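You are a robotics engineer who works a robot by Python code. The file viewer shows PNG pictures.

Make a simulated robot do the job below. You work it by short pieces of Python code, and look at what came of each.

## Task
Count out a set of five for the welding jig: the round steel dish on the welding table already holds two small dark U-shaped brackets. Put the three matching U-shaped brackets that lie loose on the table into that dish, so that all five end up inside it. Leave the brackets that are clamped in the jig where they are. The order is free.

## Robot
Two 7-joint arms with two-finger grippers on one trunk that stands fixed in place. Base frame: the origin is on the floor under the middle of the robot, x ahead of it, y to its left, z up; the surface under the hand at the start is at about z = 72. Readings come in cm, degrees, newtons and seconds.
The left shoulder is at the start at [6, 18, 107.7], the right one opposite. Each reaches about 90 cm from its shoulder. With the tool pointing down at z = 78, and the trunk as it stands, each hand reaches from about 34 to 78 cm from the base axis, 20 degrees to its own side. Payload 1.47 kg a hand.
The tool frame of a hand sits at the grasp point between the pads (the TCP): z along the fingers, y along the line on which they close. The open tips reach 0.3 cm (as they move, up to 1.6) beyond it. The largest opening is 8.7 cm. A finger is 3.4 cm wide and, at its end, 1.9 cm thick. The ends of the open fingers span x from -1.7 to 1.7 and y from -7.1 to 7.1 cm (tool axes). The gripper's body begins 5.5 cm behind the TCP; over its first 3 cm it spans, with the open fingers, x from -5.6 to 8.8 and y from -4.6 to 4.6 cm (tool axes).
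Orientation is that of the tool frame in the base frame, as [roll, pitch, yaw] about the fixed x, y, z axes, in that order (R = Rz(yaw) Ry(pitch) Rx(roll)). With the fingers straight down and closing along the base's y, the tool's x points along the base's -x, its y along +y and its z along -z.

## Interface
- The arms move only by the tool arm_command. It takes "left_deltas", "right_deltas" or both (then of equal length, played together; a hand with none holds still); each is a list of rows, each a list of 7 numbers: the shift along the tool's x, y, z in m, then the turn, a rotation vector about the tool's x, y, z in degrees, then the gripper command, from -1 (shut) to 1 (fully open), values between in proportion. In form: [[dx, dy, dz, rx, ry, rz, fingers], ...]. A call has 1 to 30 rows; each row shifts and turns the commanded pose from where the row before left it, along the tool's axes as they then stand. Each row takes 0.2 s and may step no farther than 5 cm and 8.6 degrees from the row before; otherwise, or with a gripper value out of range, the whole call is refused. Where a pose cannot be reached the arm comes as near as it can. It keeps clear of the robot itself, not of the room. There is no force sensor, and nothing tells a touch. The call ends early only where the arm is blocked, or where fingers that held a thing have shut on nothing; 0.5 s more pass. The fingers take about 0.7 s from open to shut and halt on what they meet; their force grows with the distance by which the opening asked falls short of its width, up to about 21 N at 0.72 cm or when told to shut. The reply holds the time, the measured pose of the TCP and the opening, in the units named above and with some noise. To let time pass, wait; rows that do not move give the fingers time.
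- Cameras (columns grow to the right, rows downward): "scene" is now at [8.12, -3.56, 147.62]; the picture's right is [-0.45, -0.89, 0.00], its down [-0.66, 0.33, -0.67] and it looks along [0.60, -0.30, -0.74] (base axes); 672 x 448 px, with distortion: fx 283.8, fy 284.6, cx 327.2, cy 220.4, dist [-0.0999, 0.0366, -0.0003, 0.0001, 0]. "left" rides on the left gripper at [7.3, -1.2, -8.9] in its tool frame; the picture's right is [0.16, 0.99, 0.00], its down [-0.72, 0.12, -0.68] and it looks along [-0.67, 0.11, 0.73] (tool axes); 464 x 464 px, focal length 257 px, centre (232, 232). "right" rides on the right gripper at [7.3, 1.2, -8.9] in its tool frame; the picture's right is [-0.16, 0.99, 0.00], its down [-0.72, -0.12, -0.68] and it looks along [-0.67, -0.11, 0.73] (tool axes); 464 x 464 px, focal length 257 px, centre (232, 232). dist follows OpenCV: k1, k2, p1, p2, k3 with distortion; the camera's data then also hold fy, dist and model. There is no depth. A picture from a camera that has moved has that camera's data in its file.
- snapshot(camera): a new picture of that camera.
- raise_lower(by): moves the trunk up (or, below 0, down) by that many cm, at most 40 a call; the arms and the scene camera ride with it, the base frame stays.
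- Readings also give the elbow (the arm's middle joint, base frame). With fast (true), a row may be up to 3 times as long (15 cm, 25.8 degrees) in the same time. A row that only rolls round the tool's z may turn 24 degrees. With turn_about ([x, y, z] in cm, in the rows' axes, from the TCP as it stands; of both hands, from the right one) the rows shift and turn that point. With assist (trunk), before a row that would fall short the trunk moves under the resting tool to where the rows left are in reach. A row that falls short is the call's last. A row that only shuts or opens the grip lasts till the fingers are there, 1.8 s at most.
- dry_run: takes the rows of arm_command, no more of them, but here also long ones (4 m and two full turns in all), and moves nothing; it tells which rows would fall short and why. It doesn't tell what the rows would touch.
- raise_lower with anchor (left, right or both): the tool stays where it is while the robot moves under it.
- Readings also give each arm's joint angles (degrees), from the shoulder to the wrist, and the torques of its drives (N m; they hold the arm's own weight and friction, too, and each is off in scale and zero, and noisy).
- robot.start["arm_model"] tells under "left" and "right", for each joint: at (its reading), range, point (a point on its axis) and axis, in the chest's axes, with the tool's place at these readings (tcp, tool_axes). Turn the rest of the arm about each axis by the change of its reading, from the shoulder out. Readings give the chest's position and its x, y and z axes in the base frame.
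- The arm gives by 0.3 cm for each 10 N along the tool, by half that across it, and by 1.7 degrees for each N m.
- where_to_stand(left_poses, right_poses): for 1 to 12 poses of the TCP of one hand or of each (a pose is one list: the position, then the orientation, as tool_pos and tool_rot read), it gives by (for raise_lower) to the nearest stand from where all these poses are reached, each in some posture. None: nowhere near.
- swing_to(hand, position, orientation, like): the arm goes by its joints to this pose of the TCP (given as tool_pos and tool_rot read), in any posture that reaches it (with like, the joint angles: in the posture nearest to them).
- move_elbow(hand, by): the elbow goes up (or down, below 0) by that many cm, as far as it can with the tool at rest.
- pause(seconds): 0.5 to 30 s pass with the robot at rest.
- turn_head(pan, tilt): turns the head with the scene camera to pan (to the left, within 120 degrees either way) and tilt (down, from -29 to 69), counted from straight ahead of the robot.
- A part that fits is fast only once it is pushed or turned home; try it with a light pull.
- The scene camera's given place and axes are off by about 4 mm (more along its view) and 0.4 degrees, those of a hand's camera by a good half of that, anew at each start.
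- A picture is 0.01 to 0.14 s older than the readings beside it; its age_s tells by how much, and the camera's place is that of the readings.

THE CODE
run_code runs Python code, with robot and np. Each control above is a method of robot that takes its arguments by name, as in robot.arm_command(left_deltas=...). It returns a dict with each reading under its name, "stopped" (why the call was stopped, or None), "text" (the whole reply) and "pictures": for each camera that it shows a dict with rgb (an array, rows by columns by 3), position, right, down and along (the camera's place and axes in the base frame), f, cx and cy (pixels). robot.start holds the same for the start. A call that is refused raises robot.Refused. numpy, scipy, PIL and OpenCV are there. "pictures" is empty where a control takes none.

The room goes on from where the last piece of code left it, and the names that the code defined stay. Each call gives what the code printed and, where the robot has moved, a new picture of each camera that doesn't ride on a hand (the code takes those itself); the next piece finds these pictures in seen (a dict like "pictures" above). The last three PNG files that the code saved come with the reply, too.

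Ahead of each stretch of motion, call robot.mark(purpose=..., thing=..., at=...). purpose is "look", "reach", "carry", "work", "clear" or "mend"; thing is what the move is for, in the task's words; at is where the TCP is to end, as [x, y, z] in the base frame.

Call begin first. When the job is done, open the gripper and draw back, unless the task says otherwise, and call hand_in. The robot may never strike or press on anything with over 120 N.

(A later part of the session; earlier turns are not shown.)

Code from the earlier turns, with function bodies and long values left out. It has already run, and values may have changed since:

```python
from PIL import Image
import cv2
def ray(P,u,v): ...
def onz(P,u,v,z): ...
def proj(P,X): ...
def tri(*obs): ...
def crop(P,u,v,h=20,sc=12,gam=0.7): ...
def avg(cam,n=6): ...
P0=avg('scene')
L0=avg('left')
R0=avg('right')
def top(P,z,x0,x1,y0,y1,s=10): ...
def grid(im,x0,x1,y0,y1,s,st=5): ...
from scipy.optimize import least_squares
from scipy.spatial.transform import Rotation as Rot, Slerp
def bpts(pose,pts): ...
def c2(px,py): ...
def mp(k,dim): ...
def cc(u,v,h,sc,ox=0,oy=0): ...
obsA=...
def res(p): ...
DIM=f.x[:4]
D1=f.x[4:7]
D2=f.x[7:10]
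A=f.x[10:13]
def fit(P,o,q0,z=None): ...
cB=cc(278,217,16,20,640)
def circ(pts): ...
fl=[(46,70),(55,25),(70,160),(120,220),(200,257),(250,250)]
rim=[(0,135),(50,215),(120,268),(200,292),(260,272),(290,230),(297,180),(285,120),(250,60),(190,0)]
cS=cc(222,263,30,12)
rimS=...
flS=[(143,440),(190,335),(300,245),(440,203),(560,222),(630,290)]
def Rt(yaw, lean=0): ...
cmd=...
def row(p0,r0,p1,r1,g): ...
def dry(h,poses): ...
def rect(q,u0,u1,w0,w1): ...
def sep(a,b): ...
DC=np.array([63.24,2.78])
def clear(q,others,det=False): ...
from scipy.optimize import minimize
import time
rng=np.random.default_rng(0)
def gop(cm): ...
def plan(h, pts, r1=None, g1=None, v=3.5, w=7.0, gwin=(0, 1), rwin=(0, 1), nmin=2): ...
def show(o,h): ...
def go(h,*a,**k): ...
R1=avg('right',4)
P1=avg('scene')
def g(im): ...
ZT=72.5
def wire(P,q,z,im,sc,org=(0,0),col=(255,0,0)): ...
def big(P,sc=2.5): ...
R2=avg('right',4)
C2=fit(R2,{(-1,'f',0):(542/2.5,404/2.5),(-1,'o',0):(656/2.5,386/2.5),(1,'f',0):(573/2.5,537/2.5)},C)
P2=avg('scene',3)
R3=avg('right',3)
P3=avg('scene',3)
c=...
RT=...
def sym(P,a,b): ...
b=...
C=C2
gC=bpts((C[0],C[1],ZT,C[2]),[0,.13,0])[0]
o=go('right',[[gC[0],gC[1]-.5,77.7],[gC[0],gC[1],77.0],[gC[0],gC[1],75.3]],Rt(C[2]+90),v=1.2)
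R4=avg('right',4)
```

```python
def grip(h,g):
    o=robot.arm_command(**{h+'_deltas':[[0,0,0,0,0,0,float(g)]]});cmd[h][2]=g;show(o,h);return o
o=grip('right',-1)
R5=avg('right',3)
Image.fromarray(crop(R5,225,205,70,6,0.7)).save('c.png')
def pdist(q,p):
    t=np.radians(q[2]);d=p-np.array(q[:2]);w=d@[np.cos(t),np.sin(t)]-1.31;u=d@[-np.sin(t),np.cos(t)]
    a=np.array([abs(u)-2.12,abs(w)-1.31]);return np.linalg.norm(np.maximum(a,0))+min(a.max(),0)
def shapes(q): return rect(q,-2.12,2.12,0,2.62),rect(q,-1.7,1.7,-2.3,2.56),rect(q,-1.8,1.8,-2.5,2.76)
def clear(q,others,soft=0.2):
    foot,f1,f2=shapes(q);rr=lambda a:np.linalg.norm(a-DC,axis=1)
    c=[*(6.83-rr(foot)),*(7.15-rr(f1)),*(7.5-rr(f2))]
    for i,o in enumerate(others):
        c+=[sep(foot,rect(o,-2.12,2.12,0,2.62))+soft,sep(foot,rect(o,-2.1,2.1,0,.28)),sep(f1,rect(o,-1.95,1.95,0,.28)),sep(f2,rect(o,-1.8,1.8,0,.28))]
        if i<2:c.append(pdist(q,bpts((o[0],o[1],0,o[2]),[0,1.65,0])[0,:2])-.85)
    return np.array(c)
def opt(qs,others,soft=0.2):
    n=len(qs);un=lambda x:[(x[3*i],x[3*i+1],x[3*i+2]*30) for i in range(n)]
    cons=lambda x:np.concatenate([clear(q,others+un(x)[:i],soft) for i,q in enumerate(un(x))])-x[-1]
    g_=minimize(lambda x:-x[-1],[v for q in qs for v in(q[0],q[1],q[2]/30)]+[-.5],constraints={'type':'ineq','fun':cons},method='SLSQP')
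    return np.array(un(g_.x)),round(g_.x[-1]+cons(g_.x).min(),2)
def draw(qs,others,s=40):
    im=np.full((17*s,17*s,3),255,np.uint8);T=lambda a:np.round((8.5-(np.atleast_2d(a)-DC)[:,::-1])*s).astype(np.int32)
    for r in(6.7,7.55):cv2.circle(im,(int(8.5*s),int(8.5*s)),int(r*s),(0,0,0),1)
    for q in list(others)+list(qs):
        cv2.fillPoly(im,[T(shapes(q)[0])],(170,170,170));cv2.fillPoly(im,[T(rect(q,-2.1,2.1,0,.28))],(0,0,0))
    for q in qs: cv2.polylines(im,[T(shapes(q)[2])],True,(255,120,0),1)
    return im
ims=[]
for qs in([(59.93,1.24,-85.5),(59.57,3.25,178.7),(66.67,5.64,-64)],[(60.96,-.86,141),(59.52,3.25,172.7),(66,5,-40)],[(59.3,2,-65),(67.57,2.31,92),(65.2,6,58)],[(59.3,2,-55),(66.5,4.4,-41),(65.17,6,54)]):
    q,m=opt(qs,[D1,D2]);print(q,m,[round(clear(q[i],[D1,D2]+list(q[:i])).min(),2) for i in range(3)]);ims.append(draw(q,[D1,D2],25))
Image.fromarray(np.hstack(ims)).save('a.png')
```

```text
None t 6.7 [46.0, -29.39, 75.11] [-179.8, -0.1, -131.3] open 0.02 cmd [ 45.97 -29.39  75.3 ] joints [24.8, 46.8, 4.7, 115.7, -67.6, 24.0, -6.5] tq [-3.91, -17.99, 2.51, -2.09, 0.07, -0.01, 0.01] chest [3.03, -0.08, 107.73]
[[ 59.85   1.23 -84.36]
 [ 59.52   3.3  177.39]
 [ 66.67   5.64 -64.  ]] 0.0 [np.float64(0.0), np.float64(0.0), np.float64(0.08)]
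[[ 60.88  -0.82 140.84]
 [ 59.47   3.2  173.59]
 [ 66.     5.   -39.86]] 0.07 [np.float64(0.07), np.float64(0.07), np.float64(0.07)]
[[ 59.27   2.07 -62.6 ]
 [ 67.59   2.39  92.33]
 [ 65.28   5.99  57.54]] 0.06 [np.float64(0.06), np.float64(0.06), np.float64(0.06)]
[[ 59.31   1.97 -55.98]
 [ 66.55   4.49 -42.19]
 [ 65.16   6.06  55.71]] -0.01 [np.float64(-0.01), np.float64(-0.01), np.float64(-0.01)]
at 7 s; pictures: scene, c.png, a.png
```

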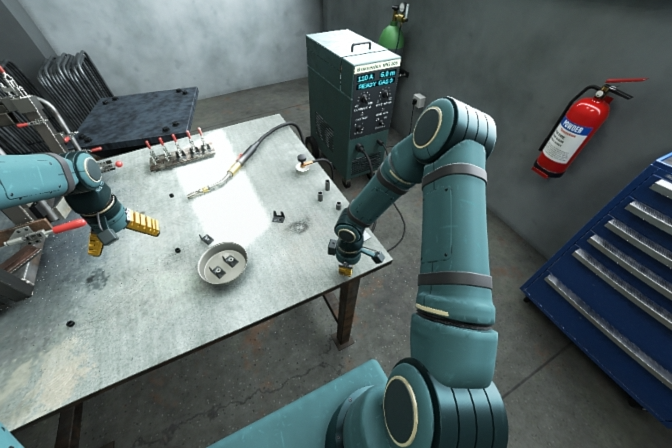

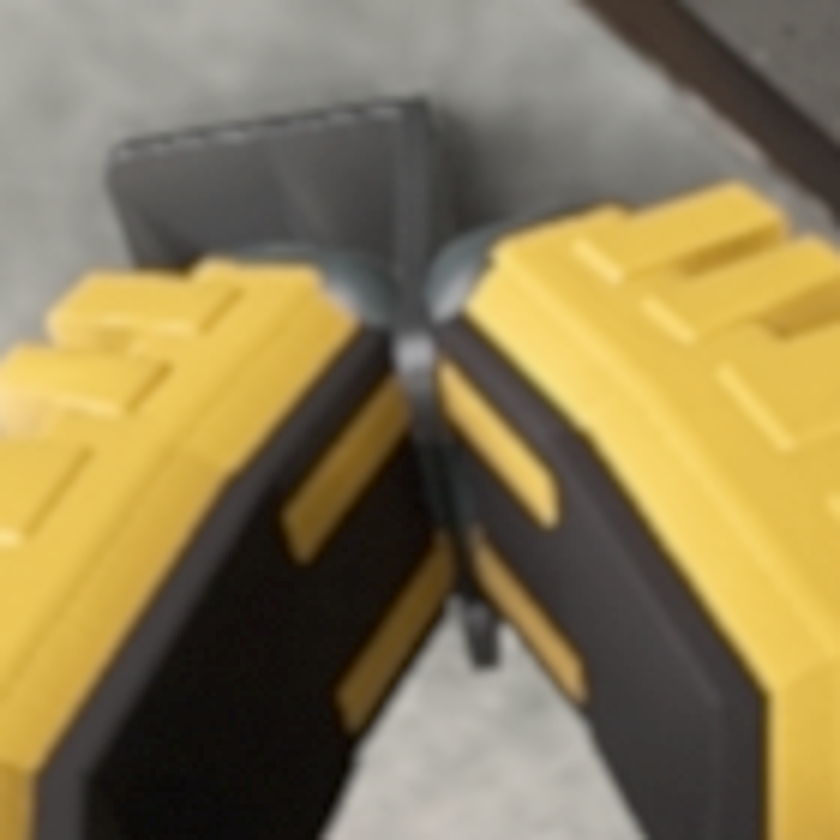

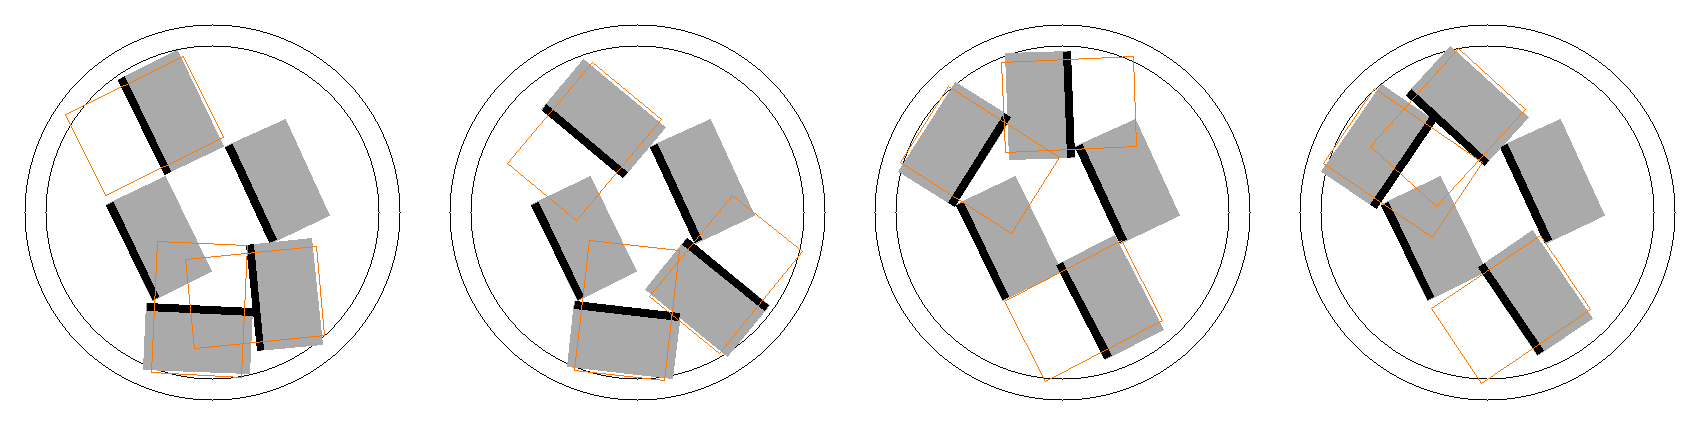

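```python
c=cc(225,205,70,6)
for near,far in[((412,285),(462,545)),((412,300),(462,535))]:
    q=least_squares(lambda X:np.r_[proj(RT,[X[0],X[2],X[1]])[0]-c(*near),proj(RT,[-X[0],X[2],X[1]])[0]-c(*far)],[1.3,1.3,0]);print('tip',q.x)
q=least_squares(lambda X:np.r_[proj(RT,[X[0]+1.77,X[2],X[1]])[0]-c(412,340),proj(RT,[X[0]-1.77,X[2],X[1]])[0]-c(486,668)],[0,0,0]);print('top',q.x)
q=least_squares(lambda X:np.r_[proj(RT,[X[0],X[2],X[1]])[0]-c(428,96),proj(RT,[X[0],X[2]-2.65,X[1]])[0]-c(108,146)],[2,2.8,0]);print('bottom',q.x)
def shapes(q): return rect(q,-2.12,2.12,0,2.62),rect(q,-1.45,1.45,-2.0,2.26),rect(q,-1.7,1.7,-2.45,2.7)
sol=[];t0=time.time()
while time.time()-t0<40:
    sg=rng.choice([0,180]);qs=[]
    for sgn in rng.permutation([-1,1]):
        a=np.radians(25+sg+sgn*rng.uniform(0,60));qs.append([*(DC+rng.uniform(1.5,5)*np.array([np.cos(a),np.sin(a)])),rng.uniform(-180,180)])
    q,m=opt(qs,[D1,D2],1.0)
    uu=(q[:,:2]-DC)@[.904,.427]
    if uu[0]*uu[1]>-3: q[:,2]=(q[:,2]+180)%360-180;sol.append((m,q))
sol.sort(key=lambda a:-a[0]);U=[]
for m,q in sol:
    if all(np.abs(q-p).max()>6 or np.abs(q-p)[:,:2].max()>1 for _,p in U):U.append((m,q))
for m,q in U[:8]:print(m,q.ravel())
ims=[draw(q,[D1,D2],22) for m,q in U[:8]]
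Image.fromarray(np.vstack([np.hstack(ims[:4]),np.hstack(ims[4:])])).save('a.png')
```

```text
tip [ 1.29  0.94 -0.19]
tip [ 1.17  0.93 -0.19]
top [-0.78  0.68 -0.21]
bottom [1.87 2.76 0.02]
0.19 [67.51  2.66 97.07 65.46  5.71 52.86]
0.16 [ 60.81  -0.67 138.64  58.75   1.93  85.31]
0.15 [ 58.84   3.57 -64.3   60.11  -0.69 115.7 ]
0.15 [ 67.51   2.54  94.38  66.74   5.76 146.34]
0.12 [ 65.39   6.75 -63.34  67.93   3.15 116.66]
0.12 [ 67.93   3.15 116.66  65.39   6.75 -63.34]
0.1 [ 65.26   6.75 -70.64  67.82   2.92 105.91]
0.1 [  58.82    3.7   -64.89   60.47    0.85 -112.54]
at 7 s; pictures: a.png
```

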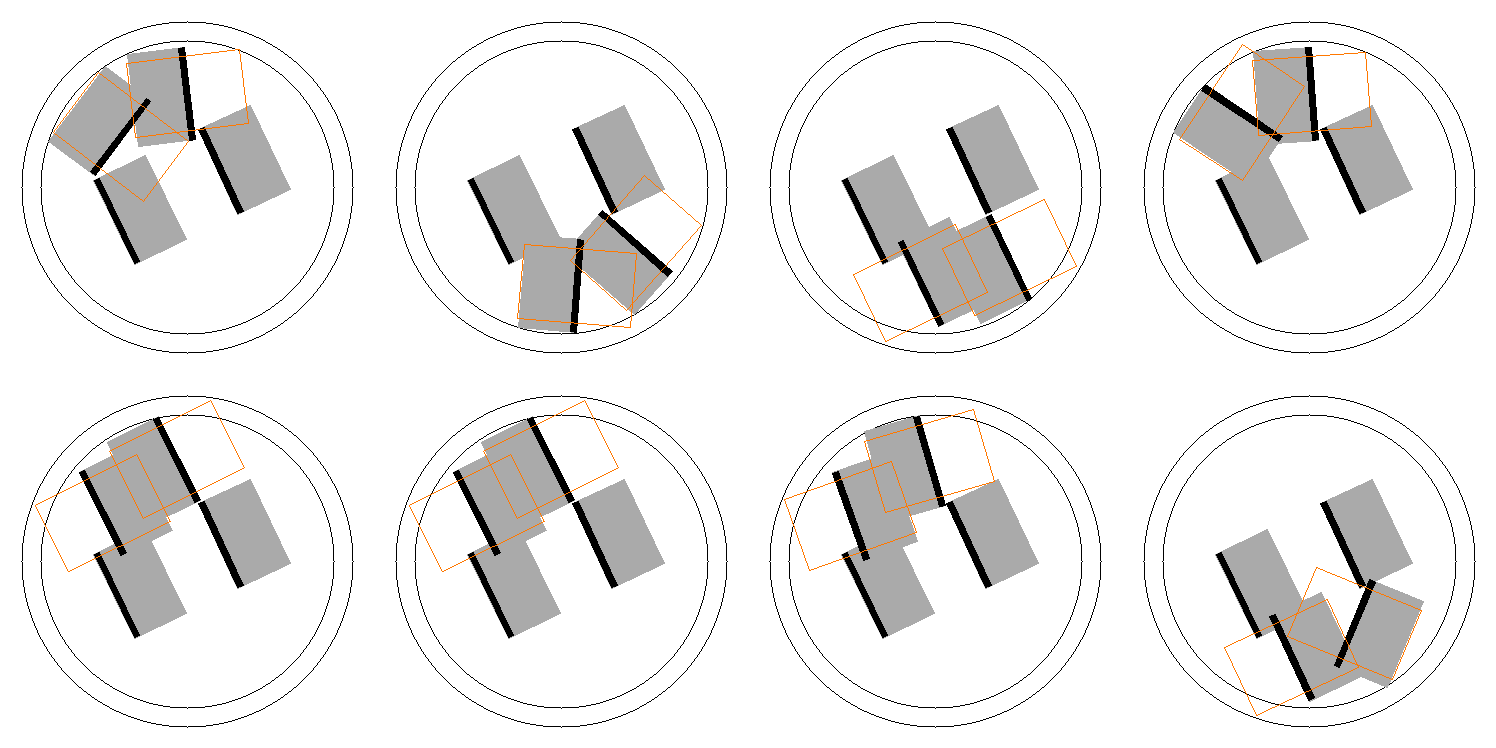

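```python
ZT=72.3
def opt1(q,others,soft=0):
    g_=minimize(lambda x:-x[2],[q[0],q[1],-.5],constraints={'type':'ineq','fun':lambda x:clear((x[0],x[1],q[2]),others,soft)-x[2]},method='SLSQP');return np.r_[g_.x[:2],q[2]],round(g_.x[2],2)
for th in(-40,-25,-10,5,20): print(opt1((66,4.8,th),[D1,D2]))
qC,m=opt1((66,4.8,-10),[D1,D2])
tC=bpts((qC[0],qC[1],0,qC[2]),[0,.13,0])[0]
txt=dry('right',[([46,-29,81],Rt(49)),([tC[0],tC[1],80],Rt(qC[2]+90)),([tC[0],tC[1],75.6],Rt(qC[2]+90))]);print(txt)
if txt.startswith('every') and m>0.2:
    robot.mark(purpose='carry',thing='U-shaped bracket into the steel dish',at=[tC[0],tC[1],75.7])
    p=cmd['right'][0]
    o=go('right',[[p[0]+.2,p[1]+.4,78.5],[p[0]+4,p[1]+7,82],[tC[0]-3,tC[1]-5,82],[tC[0],tC[1],80]],Rt(qC[2]+90),rwin=(.1,.95))
    R6=avg('right',4)
    im=big(R6)
    for q in(D1,D2):wire(R6,q,ZT+.25,im,2.5)
    wire(R6,qC,ZT+.25,im,2.5,col=(0,255,0))
    def rings(P,im,sc=2.5):
        a=np.linspace(0,2*np.pi,100)
        for r,z in((6.7,ZT+.25),(7.65,ZT+3.4)):
            uv=proj(P,np.stack([DC[0]+r*np.cos(a),DC[1]+r*np.sin(a),0*a+z],1))*sc
            cv2.polylines(im,[uv.round().astype(np.int32)],True,(0,0,255),1,cv2.LINE_AA)
        return im
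    Image.fromarray(rings(R6,im)).save('r.png')
```

```text
(array([ 65.9 ,   5.39, -40.  ]), np.float64(0.28))
(array([ 65.71,   5.05, -25.  ]), np.float64(0.32))
(array([ 65.81,   4.71, -10.  ]), np.float64(0.26))
(array([65.75,  4.7 ,  5.  ]), np.float64(0.31))
(array([65.64,  4.58, 20.  ]), np.float64(0.58))
every row is in reach
None t 10.6 [65.98, 4.84, 79.87] [-179.7, -0.3, -99.8] open 0.02 cmd [65.94  4.68 80.  ] joints [-5.4, 78.6, 24.8, 58.7, -52.3, 61.7, -35.3] tq [-6.82, -23.99, 3.96, -4.84, 0.01, -0.08, 0.11] chest [3.06, 0.01, 107.78]
at 11 s; pictures: scene, r.png
```

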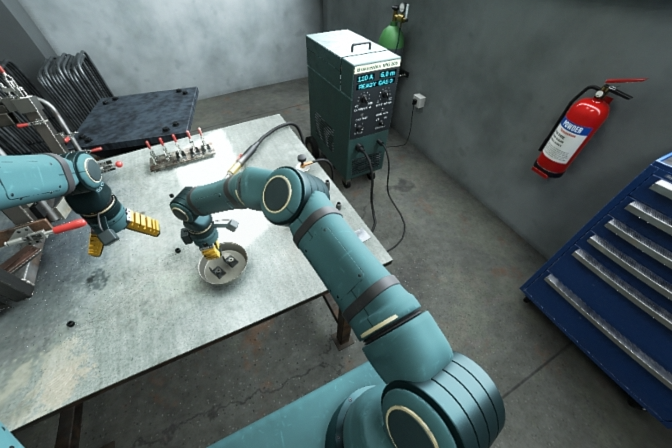

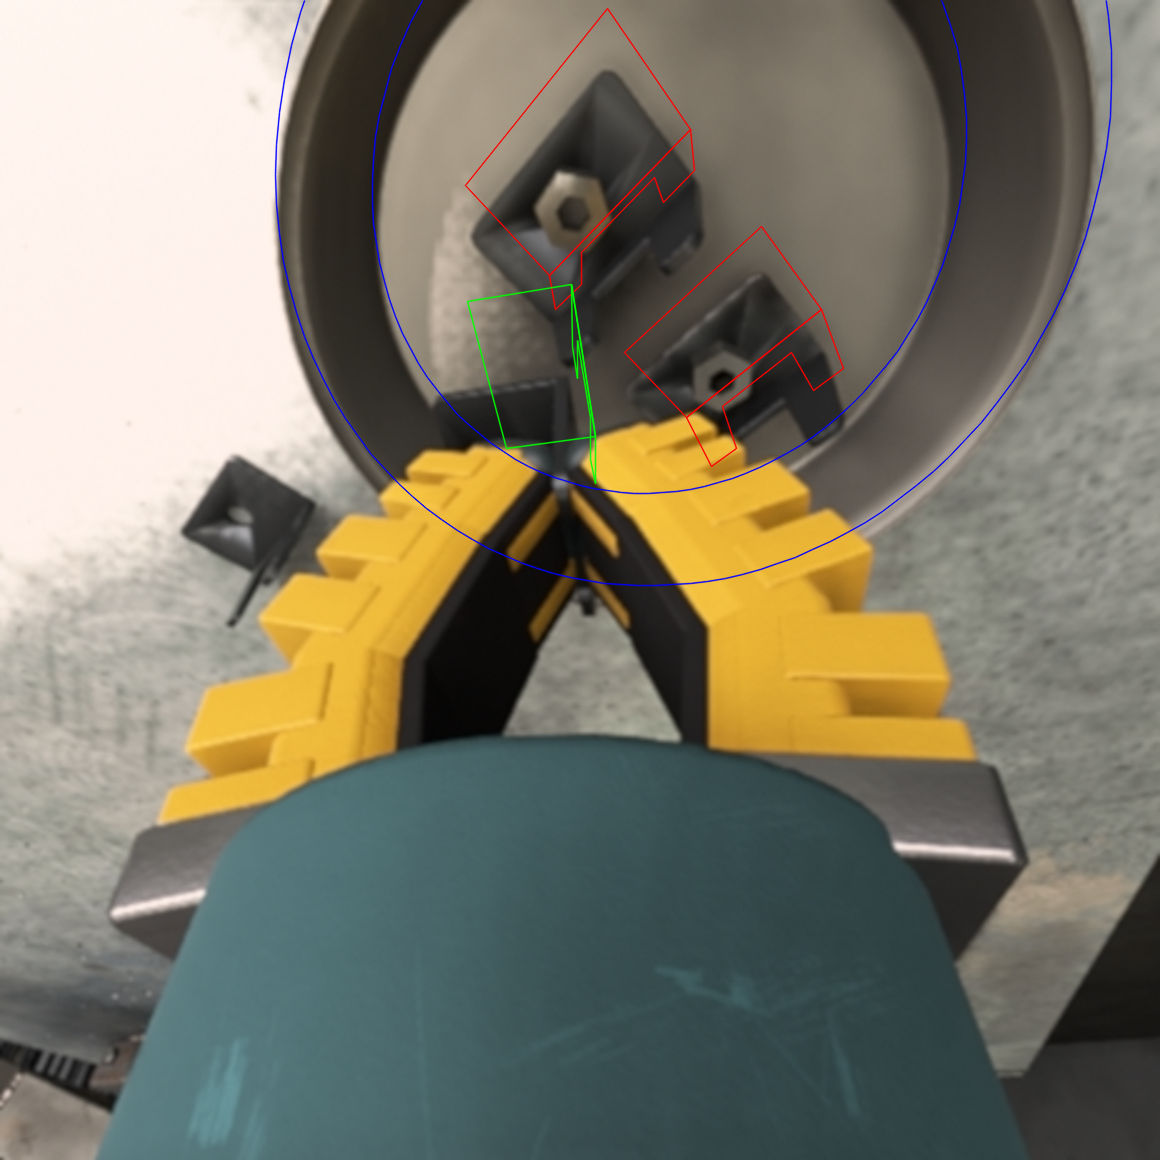

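```python
P6=avg('scene',4)
Image.fromarray(np.hstack([crop(P0,222,258,35,10),crop(P6,222,258,35,10)])).save('b.png')
Image.fromarray(crop(R6,265,105,90,7,0.65)).save('c.png')
Image.fromarray(crop(R6,100,215,45,10,0.8)).save('a.png')
print(R6['position'],R6['along'],P6['position'],P6['along'])
```

```text
[63.46 -2.3  88.92] [ 0.22  0.64 -0.74] [  8.12  -3.57 147.7 ] [ 0.6  -0.3  -0.74]
at 11 s; pictures: b.png, c.png, a.png
```

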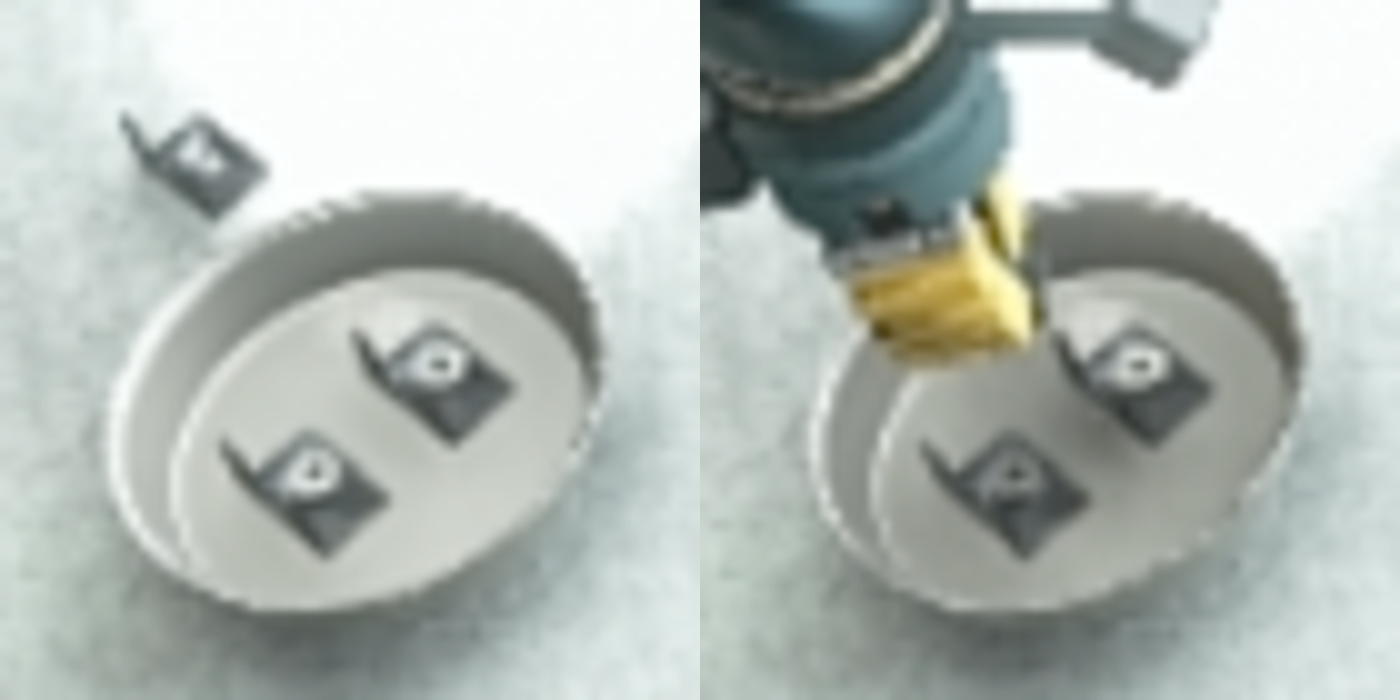

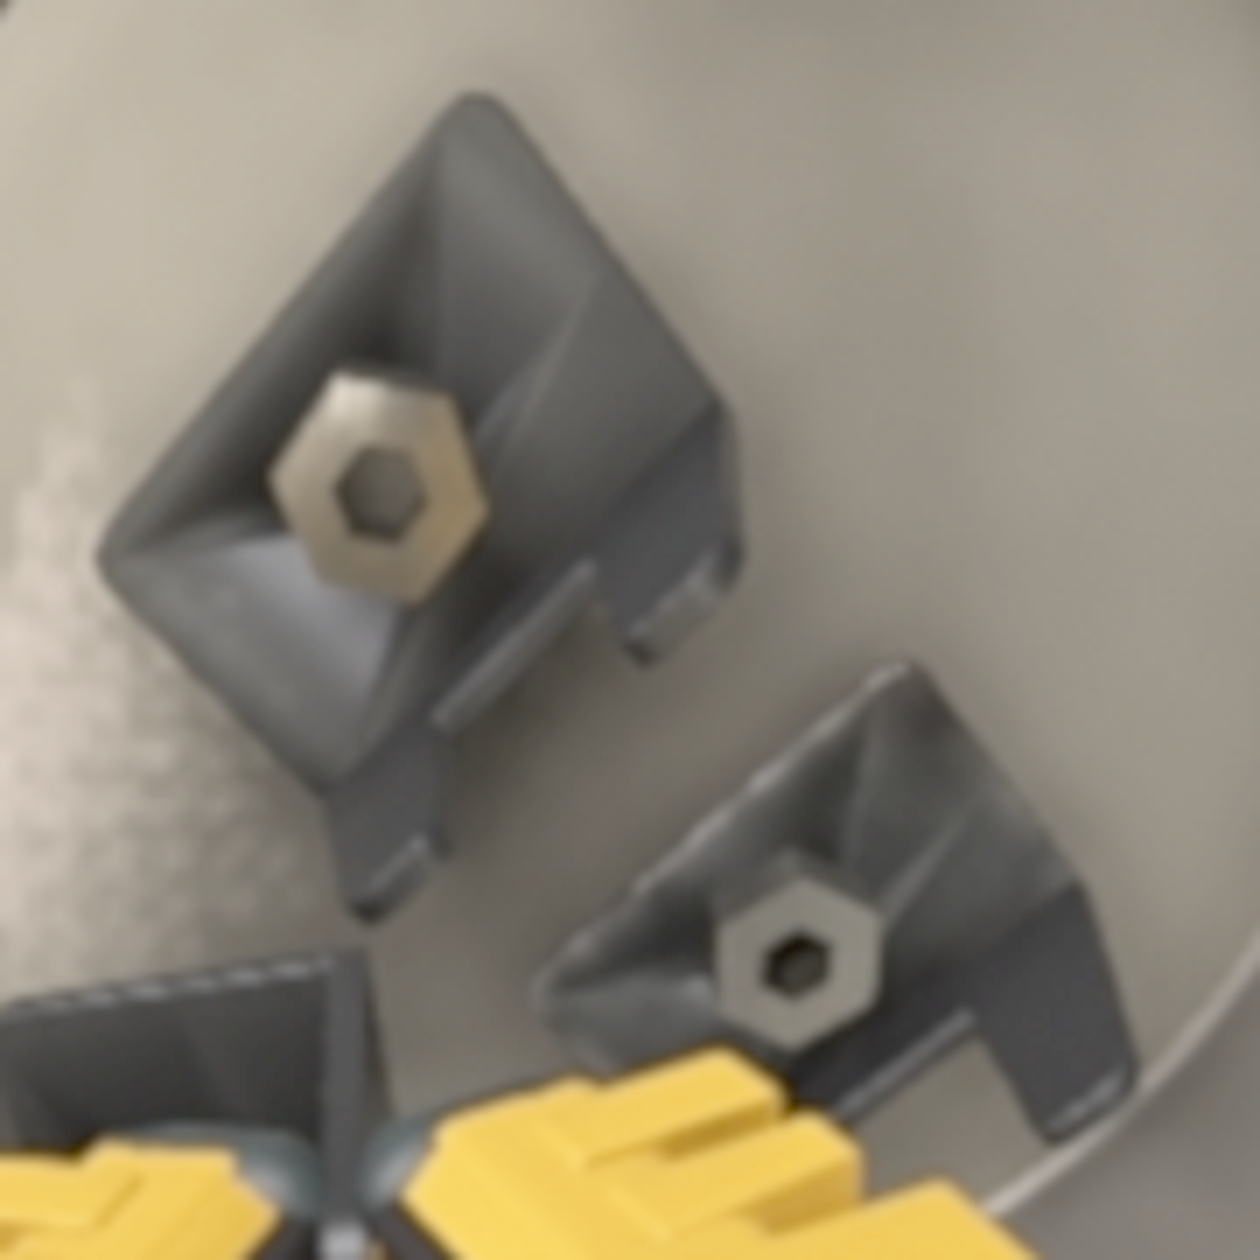

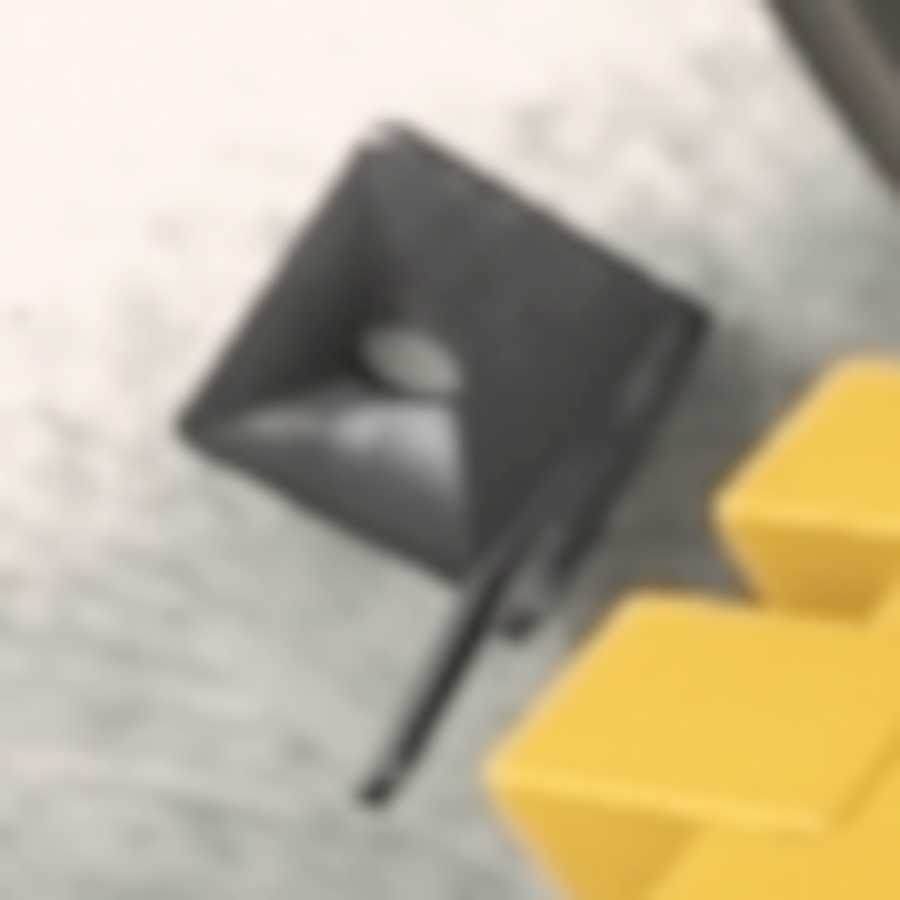

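```python
def corr(P,e):
    M=np.stack([P['right'],P['down'],P['along']],1);U,_,V=np.linalg.svd(M);M=U@V
    Q=dict(P);Q['position']=P['position']+M@e[:3];N=M@Rot.from_rotvec(e[3:],degrees=True).as_matrix()
    Q['right'],Q['down'],Q['along']=N.T;return Q
c6=cc(265,105,90,7);a6=cc(100,215,45,10);c4=cc(225,195,55,9);c3=cc(245,185,60,6,720);l0=cc(82,70,50,8)
def mp(k,dim):
    Lh,W,H,Th=dim;s,a,t=k
    if a=='o': return [s*(Th if t else Lh),0,H*t]
    if a=='f': return [s*Lh,W,0.12]
    if a=='i': return [s*Lh,0.25,0.25]
OB=[('L',L0,'D1',{(-1,'o',0):l0(257,281),(1,'o',0):l0(454,600),(-1,'f',0):l0(90,348),(-1,'o',1):l0(172,360),(1,'o',1):l0(348,638)}),
('L',L0,'D2',{(-1,'o',0):l0(577,151),(1,'o',0):l0(749,493),(-1,'f',0):l0(398,222),(1,'f',0):l0(595,553),(-1,'o',1):l0(511,220),(1,'o',1):l0(668,520)}),
('L',L0,'A',obsA),
('R',R6,'D1',{(-1,'f',0):c6(475,75),(1,'f',0):c6(88,555),(-1,'i',0):c6(722,402),(1,'i',0):c6(325,795),(1,'o',1):c6(368,930),(-1,'o',1):c6(748,570)}),
('R',R6,'D2',{(-1,'f',0):c6(908,648),(1,'f',0):c6(515,1000),(-1,'i',0):c6(1080,880),(-1,'o',1):c6(1143,1090)}),
('R',R6,'A',{(-1,'f',0):a6(380,108),(1,'f',0):a6(167,432),(-1,'o',0):a6(716,315),(1,'i',0):a6(458,587),(1,'o',1):a6(383,810)}),
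('R',R3,'C',{(-1,'f',0):c3(910,218),(-1,'o',0):c3(1183,175),(1,'f',0):c3(987,538)}),
('R',R4,'C',{(-1,'f',0):c4(52,178),(-1,'o',0):c4(545,90),(1,'i',0):c4(605,705),(1,'o',1):c4(665,952),(-1,'o',1):c4(560,462)})]
PT=[[('R',R0,179,116.5),('R',R1,197/2.5,379/2.5),('S',P0,371,236.6)],
[('R',R0,192,145.5),('R',R1,147/2.5,490/2.5),('S',P0,362.7,227.8)],
[('R',R0,247.5,96),('R',R4,256/2.5,556/2.5),('S',P0,347.3,250.2)],
[('R',R0,253.5,130.5),('R',R4,207/2.5,667/2.5),('S',P0,338.3,240.5)],
[('R',R0,140,25.3),('S',P0,393,259.7)],
[('L',L0,181.5,290.5),('R',R0,459.5,287),('S',P0,171.5,195.4)],
[('L',L0,194,187.3),('S',P0,177.6,250.3)],
[('L',L0,428.7,141.5),('S',P0,70.7,323.7)],
[('L',L0,*l0(240,497)),('R',R6,*c6(379,489)),('S',P0,230.8,259.4)],
[('L',L0,*l0(546,380)),('R',R6,*c6(799,962)),('S',P0,218.3,270)]]
PT0=[tri(*[o[1:] for o in p])[0] for p in PT]
names=['D1','D2','A','C']
def res(x):
    z=x[0];dim=x[1:5];E={'L':x[5:11],'R':x[11:17],'S':x[17:23]};Q=dict(zip(names,x[23:35].reshape(4,3)));X=x[35:].reshape(-1,3)
    r=[*(E['L']/.2),*(E['R']/.2),*(E['S']/np.array([.35,.35,.6,.35,.35,.35]))]
    for c_,P,n,o in OB:
        Pc=corr(P,E[c_]);q=Q[n]
        uv=proj(Pc,bpts((q[0],q[1],z+(.2 if n[0]=='D' else 0),q[2]),[mp(k,dim) for k in o]))
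        r+=list(((uv-np.array(list(o.values())))/.7).ravel())
    for p,Xi in zip(PT,X):
        for c_,P,u,v in p:r+=list((proj(corr(P,E[c_]),Xi)[0]-[u,v])/.6)
    return r
x0=np.r_[72.4,DIM,np.zeros(18),D1,D2,A,C,np.ravel(PT0)]
f=least_squares(res,x0,loss='soft_l1');x=f.x
sd=np.sqrt(np.diag(np.linalg.inv(f.jac.T@f.jac)))
print('z',x[0],sd[0],'dim',x[1:5]);print(x[5:23].reshape(3,6));print(x[23:35].reshape(4,3),sd[23:35]);print(np.round(f.fun,1))
```

```text
z 73.51567587692871 0.3654583705767897 dim [2.1  2.8  2.86 1.74]
[[ 0.18  0.04  0.19 -1.02 -0.61  0.2 ]
 [-0.24 -0.12 -0.83 -1.53  0.2  -0.84]
 [ 0.32  0.07 -0.14 -0.06  0.19 -0.05]]
[[ 64.21   2.04 -63.6 ]
 [ 62.     6.64 -64.71]
 [ 76.99   7.13 -61.94]
 [ 45.54 -29.65 -39.5 ]] [0.2  0.15 0.57 0.2  0.16 0.79 0.29 0.16 0.71 0.21 0.19 0.59]
[ 0.9  0.2  0.9 -5.1 -3.   1.  -1.2 -0.6 -4.1 -7.7  1.  -4.2  0.9  0.2
 -0.2 -0.2  0.6 -0.1  0.3  0.1  1.9  0.1  0.3  1.6  0.2 -0.3  2.9 -0.
  0.6 -1.1  1.7 -0.6 -0.  -0.2 -0.8  0.   0.5 -0.9  2.1 -0.2 -2.6 -0.9
 -1.4  0.4 -4.4  0.9 -1.1  0.9 -4.7  0.4 -2.6  1.4  1.8  1.6  1.6 -0.4
 -1.3 -1.3  0.2 -1.3  0.1 -2.1 -1.4 -0.1 -0.2  1.2  0.9 -4.6 -2.8 -0.2
 -3.8 -3.1  0.1  0.8 -0.5 -0.1  3.1  0.5  0.5  2.1  0.4  2.4  0.3  0.4
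  4.  -0.7 -0.6  1.6 -5.4 -1.1  0.4 -2.2  3.   2.7  0.   6.5 -1.1  0.3
  2.5 -1.4 -0.8  0.  -0.6  0.5 -0.4 -0.1  0.1 -0.  -0.6 -0.5 -1.9  0.1
  0.2  0.2 -0.4  0.3  0.  -0.   0.1 -0.1  0.3 -1.   0.2  0.   0.9 -0.1
  0.1 -0.9  0.   0.8 -0.1 -0.2  0.1 -0.2  0.1 -0.6 -0.1 -0.2 -0.4 -0.2
  0.   1.9  0.4 -0.1  1.3  0.6 -0.3 -0.3 -0.3  0.3  0.3  1.5]
at 11 s; pictures: none, as the robot has not moved
```

```python
def res(x):
    z=x[0];E={'L':x[5:11],'R':x[11:17],'S':x[17:23]};Q=dict(zip(names,x[23:35].reshape(4,3)));X=x[40:].reshape(-1,3)
    r=[*(E['L']/.2),*(E['R']/.2),*(E['S']/np.array([.35,.35,.6,.35,.35,.35]))]
    for c_,P,n,o in OB:
        Pc=corr(P,E[c_]);q=Q[n];dim=x[36:40] if n[0]=='D' else x[1:5]
        uv=proj(Pc,bpts((q[0],q[1],x[35] if n[0]=='D' else z,q[2]),[mp(k,dim) for k in o]))
        r+=list(((uv-np.array(list(o.values())))/.7).ravel())
    for p,Xi in zip(PT,X):
        for c_,P,u,v in p:r+=list((proj(corr(P,E[c_]),Xi)[0]-[u,v])/.6)
    r+=list((X[:4,2]-z-.25)/.1)+[(X[4,2]-z)/.05]
    return r
x0=np.r_[72.4,DIM,np.zeros(18),D1,D2,A,C,72.7,DIM,np.ravel(PT0)]
f=least_squares(res,x0);x=f.x
sd=np.sqrt(np.diag(np.linalg.inv(f.jac.T@f.jac)))
print('z',x[0],sd[0],'dim',x[1:5],'floor',x[35],sd[35],x[36:40]);print(x[5:23].reshape(3,6));print(x[23:35].reshape(4,3),sd[23:35]);print(np.round(f.fun,1));print(x[40:].reshape(-1,3))
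```

```text
z 72.45008928234321 0.1821894712836019 dim [2.07 2.75 2.94 1.64] floor 73.91884625715454 0.1854695181993892 [2.05 2.75 2.94 1.67]
[[ 0.13  0.17  0.32 -0.13  0.14 -0.08]
 [ 0.16  0.22 -0.06 -0.2   0.01 -0.04]
 [ 0.08  0.2   0.33 -0.33  0.11 -0.02]]
[[ 63.92   2.42 -64.39]
 [ 61.76   6.93 -63.99]
 [ 77.07   7.59 -62.09]
 [ 45.94 -28.87 -40.36]] [0.09 0.08 0.35 0.09 0.09 0.47 0.1  0.09 0.55 0.09 0.11 0.4 ]
[ 0.7  0.9  1.6 -0.7  0.7 -0.4  0.8  1.1 -0.3 -1.   0.1 -0.2  0.2  0.6
  0.6 -0.9  0.3 -0.1  0.4 -0.1  0.3 -0.  -0.4  0.3 -0.4 -0.4  0.4 -0.8
  0.3  0.1  0.9 -0.  -0.2  0.9 -1.6  0.6 -0.1  0.4  0.6 -0.3  0.8 -1.1
  0.5 -0.4 -0.5  1.   0.5 -0.6 -0.9 -0.3 -0.2  0.2  1.2 -0.1 -0.6  0.2
 -0.8 -1.5 -0.9  0.6  0.4  0.2 -0.1  0.8 -0.3  1.1  1.1 -1.1 -0.5 -0.
  0.6 -0.7 -0.4  0.6  0.2 -0.5  0.7 -0.8 -0.4  1.  -0.5  0.2  1.6  1.7
  1.2  1.1 -0.5  0.2 -0.5 -0.7 -0.3 -0.9  1.5 -0.4 -1.6 -0.2 -0.8 -0.2
  1.5 -0.9 -0.8 -0.1 -0.2  0.8 -0.5  1.4  0.6 -0.7 -0.6  0.1 -2.  -0.1
  0.5  0.6 -0.7  0.4 -0.2  0.1  0.2 -0.1  0.2 -0.8  0.2 -0.1  0.5 -0.4
  0.1  0.1  0.1 -0.1  0.3 -0.2  0.  -0.   0.  -0.  -0.1 -0.1 -0.2 -0.1
  0.   0.4  0.2 -0.   0.6  0.  -0.1  0.1 -0.   0.1  0.2  0.5  0.1  0.9
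 -0.3  0.2 -0. ]
[[ 54.12 -43.25  72.71]
 [ 58.81 -42.75  72.79]
 [ 52.99 -33.41  72.67]
 [ 57.9  -32.92  72.72]
 [ 43.44 -44.93  72.45]
 [106.1   15.21  72.96]
 [ 77.2   16.33  73.15]
 [ 64.63  47.52  73.16]
 [ 64.62   0.97  74.73]
 [ 62.44   5.47  74.76]]
at 11 s; pictures: none, as the robot has not moved
```

```python
ZT=x[0];DIM=x[1:5].copy();EL,ER,ES=x[5:23].reshape(3,6).copy();D1,D2,A,C=x[23:35].reshape(4,3).copy();ZF=x[35]
ECAM={'left':EL,'right':ER,'scene':ES}
flR=[(467,2),(420,70),(390,145),(377,230),(385,310),(410,375),(803,467),(860,415),(910,340),(940,260),(950,180),(941,105),(915,40),(890,2)]
rimR=[(323,2),(292,90),(279,200),(285,290),(310,380),(350,460),(375,493),(875,538),(940,485),(1010,400),(1060,310),(1087,220),(1094,140),(1088,60),(1075,2)]
def cfit(sets,x0):
    def r(c):
        return [np.hypot(*(onz(P,u,v,c[3])[:2]-c[:2]))-c[2] for P,pts in sets for u,v in pts]
    g_=least_squares(r,x0);return g_.x,np.abs(g_.fun).max()
L0c,R6c,P0c=corr(L0,EL),corr(R6,ER),corr(P0,ES)
FL=cfit([(L0c,np.array(fl)/2),(R6c,np.array(flR)/2.5),(P0c,[cS(*p) for p in flS])],[63,3,6.5,73.5]);print('floor',FL)
RM=cfit([(L0c,np.array(rim)/2),(R6c,np.array(rimR)/2.5),(P0c,[cS(*p) for p in rimS])],[63,3,7.5,76]);print('rim',RM)
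B=fit(P0c,{(-1,'f',0):cB(838,415),(1,'f',0):cB(1058,437),(1,'o',0):cB(1102,325),(-1,'o',1):cB(872,188),(1,'o',1):cB(1055,208)},[77,-19,152])
RTc=corr(RT,ER)
for n,a,b in[('pad near tip corner',(483,478),(641,456)),('stripe near tip',(487,487),(641,470)),('stripe far tip',(512,565),(651,546)),('outer near tip',(402,455),(728,411)),('rib1',(352,466),(778,405)),('rib2',(327,496),(806,432)),('rib3',(279,537),(852,464)),('rib4',(243,599),(897,524))]:
    print(n,sym(RTc,np.array(a)/2.5,np.array(b)/2.5))
c=cc(225,205,70,6)
q=least_squares(lambda X:np.r_[proj(RTc,[X[0],X[2],X[1]])[0]-c(412,285),proj(RTc,[-X[0],X[2],X[1]])[0]-c(462,545)],[1.3,1.3,0]);print('tip',q.x)
def held(X): # bracket pose in tool frame
    R_=Rot.from_rotvec(X[3:],degrees=True)
    pts=R_.apply([[2.07,0,0],[2.07,-2.75,-.1],[1.64,-.12,-2.94],[-1.64,-.12,-2.94]])+X[:3]
    return np.r_[(proj(RTc,pts)-[c(428,96),c(104,146),c(412,345),c(486,670)]).ravel(),X[3:]/3]
q=least_squares(held,[0,.12,2.7,0,0,0]);print('held',q.x,q.fun)
def rings(P,im,sc=2.5):
    a=np.linspace(0,2*np.pi,100)
    for cx,cy,r,z in(FL[0],RM[0]):
        uv=proj(P,np.stack([cx+r*np.cos(a),cy+r*np.sin(a),0*a+z],1))*sc
        cv2.polylines(im,[uv.round().astype(np.int32)],True,(0,0,255),1,cv2.LINE_AA)
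    return im
im=big(R6c)
for q in(D1,D2):wire(R6c,q,ZF,im,2.5)
wire(R6c,A,ZT,im,2.5)
Image.fromarray(rings(R6c,im)).save('r.png')
```

```text
floor (array([63.48,  3.48,  6.38, 73.69]), np.float64(0.24775527448142132))
rim (array([63.42,  3.43,  7.42, 76.53]), np.float64(0.18990188523467122))
[ 76.78 -19.08 145.82] 0.23317905931190808
pad near tip corner (array([1.11, 1.39, 0.38]), array([-0.01, -0.09,  0.01,  0.09]))
stripe near tip (array([0.9 , 1.36, 0.33]), array([ 0.1 ,  0.74, -0.1 , -0.72]))
stripe far tip (array([-1.06,  1.39,  0.51]), array([-0.05, -0.44,  0.05,  0.43]))
outer near tip (array([1.26, 2.99, 1.23]), array([ 0.07,  0.47, -0.06, -0.45]))
rib1 (array([1.51, 3.73, 0.72]), array([-0.02, -0.12,  0.02,  0.11]))
rib2 (array([ 1.44,  3.99, -0.08]), array([ 0.04,  0.32, -0.04, -0.29]))
rib3 (array([ 1.67,  4.27, -1.4 ]), array([ 0.05,  0.38, -0.05, -0.34]))
rib4 (array([ 1.46,  4.52, -2.52]), array([ 0.09,  0.73, -0.08, -0.66]))
tip [ 1.26  0.48 -0.02]
held [-0.49  0.15  2.8  -0.53 -0.32 -0.16] [ 0.29 -0.33 -0.14  0.42  0.11  0.02 -0.29 -0.1  -0.18 -0.11 -0.05]
at 11 s; pictures: r.png
```

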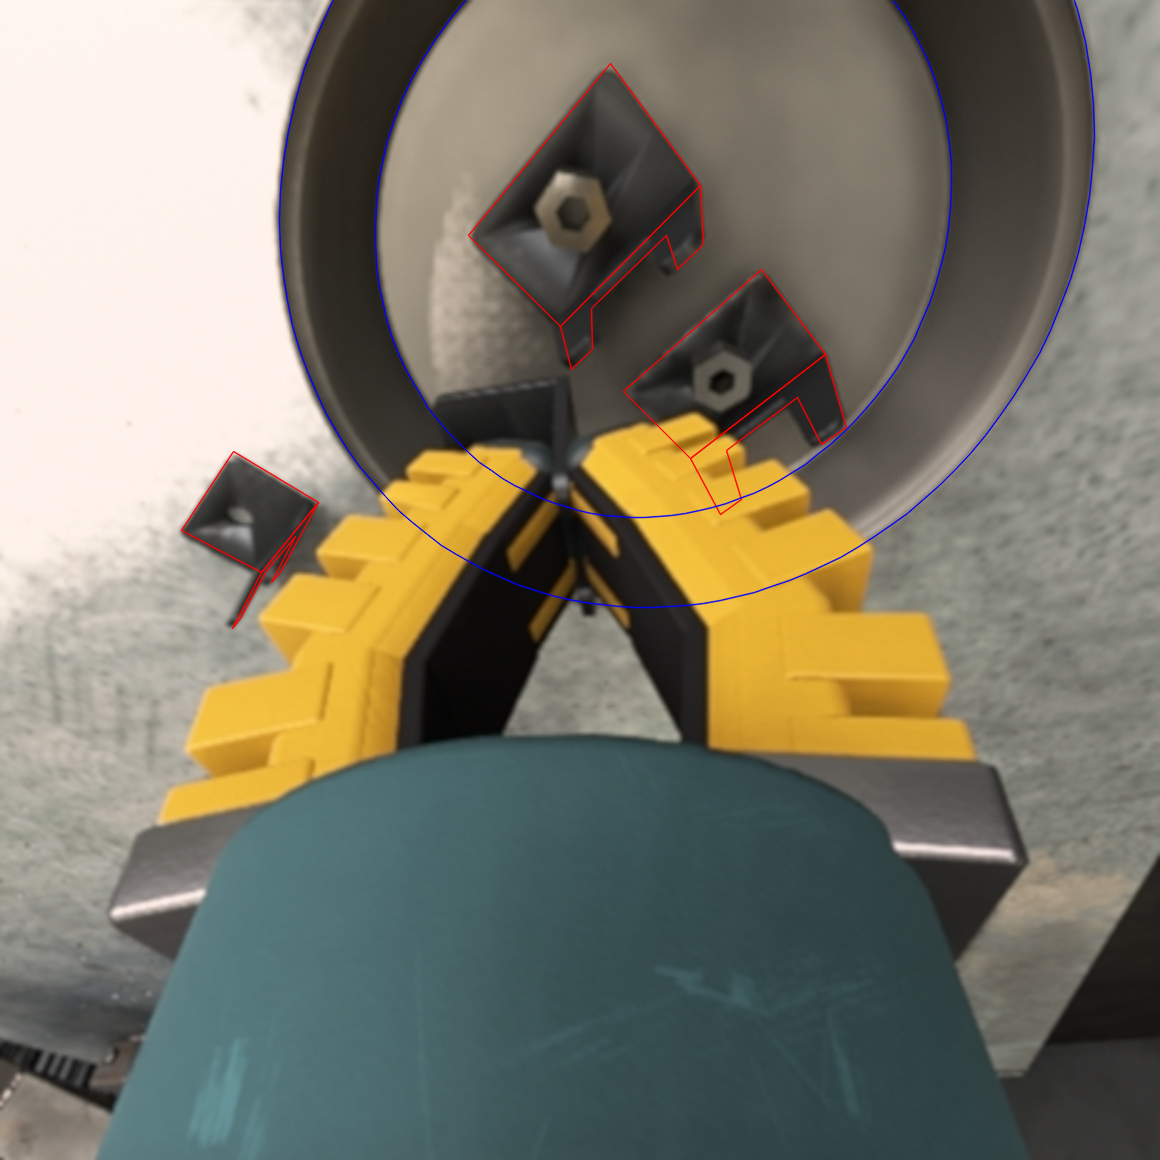

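```python
DC=np.array([63.45,3.47]);ZF=73.85
def shapes(q,off=0): return rect(q,-2.07,2.07,0,2.72),rect(q,-1.45-off,1.45-off,-2.1,2.36),rect(q,-1.7-off,1.7-off,-2.6,2.85)
def clear(q,others,soft=0.2,off=0):
    foot,f1,f2=shapes(q,off);rr=lambda a:np.linalg.norm(a-DC,axis=1)
    c=[*(6.5-rr(foot)),*(6.9-rr(f1)),*(7.2-rr(f2))]
    for i,o in enumerate(others):
        c+=[sep(foot,rect(o,-2.07,2.07,0,2.72))+soft,sep(foot,rect(o,-2.02,2.02,0,.26)),sep(f1,rect(o,-1.82,1.82,0,.26)),sep(f2,rect(o,-1.65,1.65,0,.26))]
        if i<2:c.append(pdist(q,bpts((o[0],o[1],0,o[2]),[0,1.62,0])[0,:2])-.75)
    return np.array(c)
for th in(-65,-50,-40,-25,-10,5,15,25,35): print(opt1((66,5.2,th),[D1,D2]))
sol=[];t0=time.time()
while time.time()-t0<45:
    sg=rng.choice([0,180]);qs=[]
    for sgn in rng.permutation([-1,1]):
        a=np.radians(25+sg+sgn*rng.uniform(0,60));qs.append([*(DC+rng.uniform(0,5)*np.array([np.cos(a),np.sin(a)])),rng.uniform(-180,180)])
    q,m=opt(qs,[D1,D2],2.0)
    uu=np.array([(bpts((k[0],k[1],0,k[2]),[0,1.36,0])[0,:2]-DC)@[.9,.436] for k in q])
    if uu[0]*uu[1]>0: q[:,2]=(q[:,2]+180)%360-180;sol.append((m,q))
sol.sort(key=lambda a:-a[0]);U=[]
for m,q in sol:
    if all(np.abs(q-p).max()>6 or np.abs(q-p)[:,:2].max()>1 for _,p in U):U.append((m,q))
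for m,q in U[:12]:print(m,q.ravel())
def draw(qs,others,s=40):
    im=np.full((17*s,17*s,3),255,np.uint8);T=lambda a:np.round((8.5-(np.atleast_2d(a)-DC)[:,::-1])*s).astype(np.int32)
    for r in(6.36,7.2):cv2.circle(im,(int(8.5*s),int(8.5*s)),int(r*s),(0,0,0),1)
    for q in list(others)+list(qs):
        cv2.fillPoly(im,[T(shapes(q)[0])],(170,170,170));cv2.polylines(im,[T(shapes(q)[0])],True,(0,0,0),1);cv2.fillPoly(im,[T(rect(q,-2.05,2.05,0,.26))],(0,0,0))
    for q in qs: cv2.polylines(im,[T(shapes(q)[2])],True,(255,120,0),1)
    return im
ims=[draw(q,[D1,D2],22) for m,q in U[:12]]
Image.fromarray(np.vstack([np.hstack(ims[i:i+4]) for i in(0,4,8)])).save('a.png')
```

```text
(array([ 66.68,   6.48, -65.  ]), np.float64(0.08))
(array([ 66.18,   6.24, -50.  ]), np.float64(0.11))
(array([ 65.87,   6.14, -40.  ]), np.float64(0.15))
(array([ 65.66,   5.83, -25.  ]), np.float64(0.15))
(array([ 65.74,   5.5 , -10.  ]), np.float64(0.07))
(array([65.94,  5.05,  5.  ]), np.float64(0.16))
(array([65.61,  5.27, 15.  ]), np.float64(0.31))
(array([65.28,  5.44, 25.  ]), np.float64(0.44))
(array([65.32,  5.72, 35.  ]), np.float64(0.27))
0.26 [ 63.72   5.01  20.77  67.3    4.16 110.77]
0.25 [  62.06    4.21 -149.47   60.5     0.89  120.53]
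0.2 [ 63.61   5.01  17.35  67.59   4.61 123.75]
0.16 [  62.17    4.33 -144.68   59.35    3.21  -54.68]
0.16 [ 67.69   4.37 120.18  64.77   6.08  30.18]
0.15 [  60.      0.81  109.47   61.96    4.13 -160.53]
0.15 [ 60.     0.81 109.47  59.52   3.26  19.47]
0.14 [ 65.28   6.98 -81.32  67.31   3.67  98.68]
0.13 [  60.86    0.59  132.55   60.55    4.07 -159.19]
0.12 [ 59.55   4.21 -46.85  60.88   0.58 133.15]
0.12 [ 60.88   0.58 133.15  59.55   4.21 -46.85]
0.12 [ 67.57   4.24 114.26  63.72   5.16  26.02]
at 11 s; pictures: a.png
```

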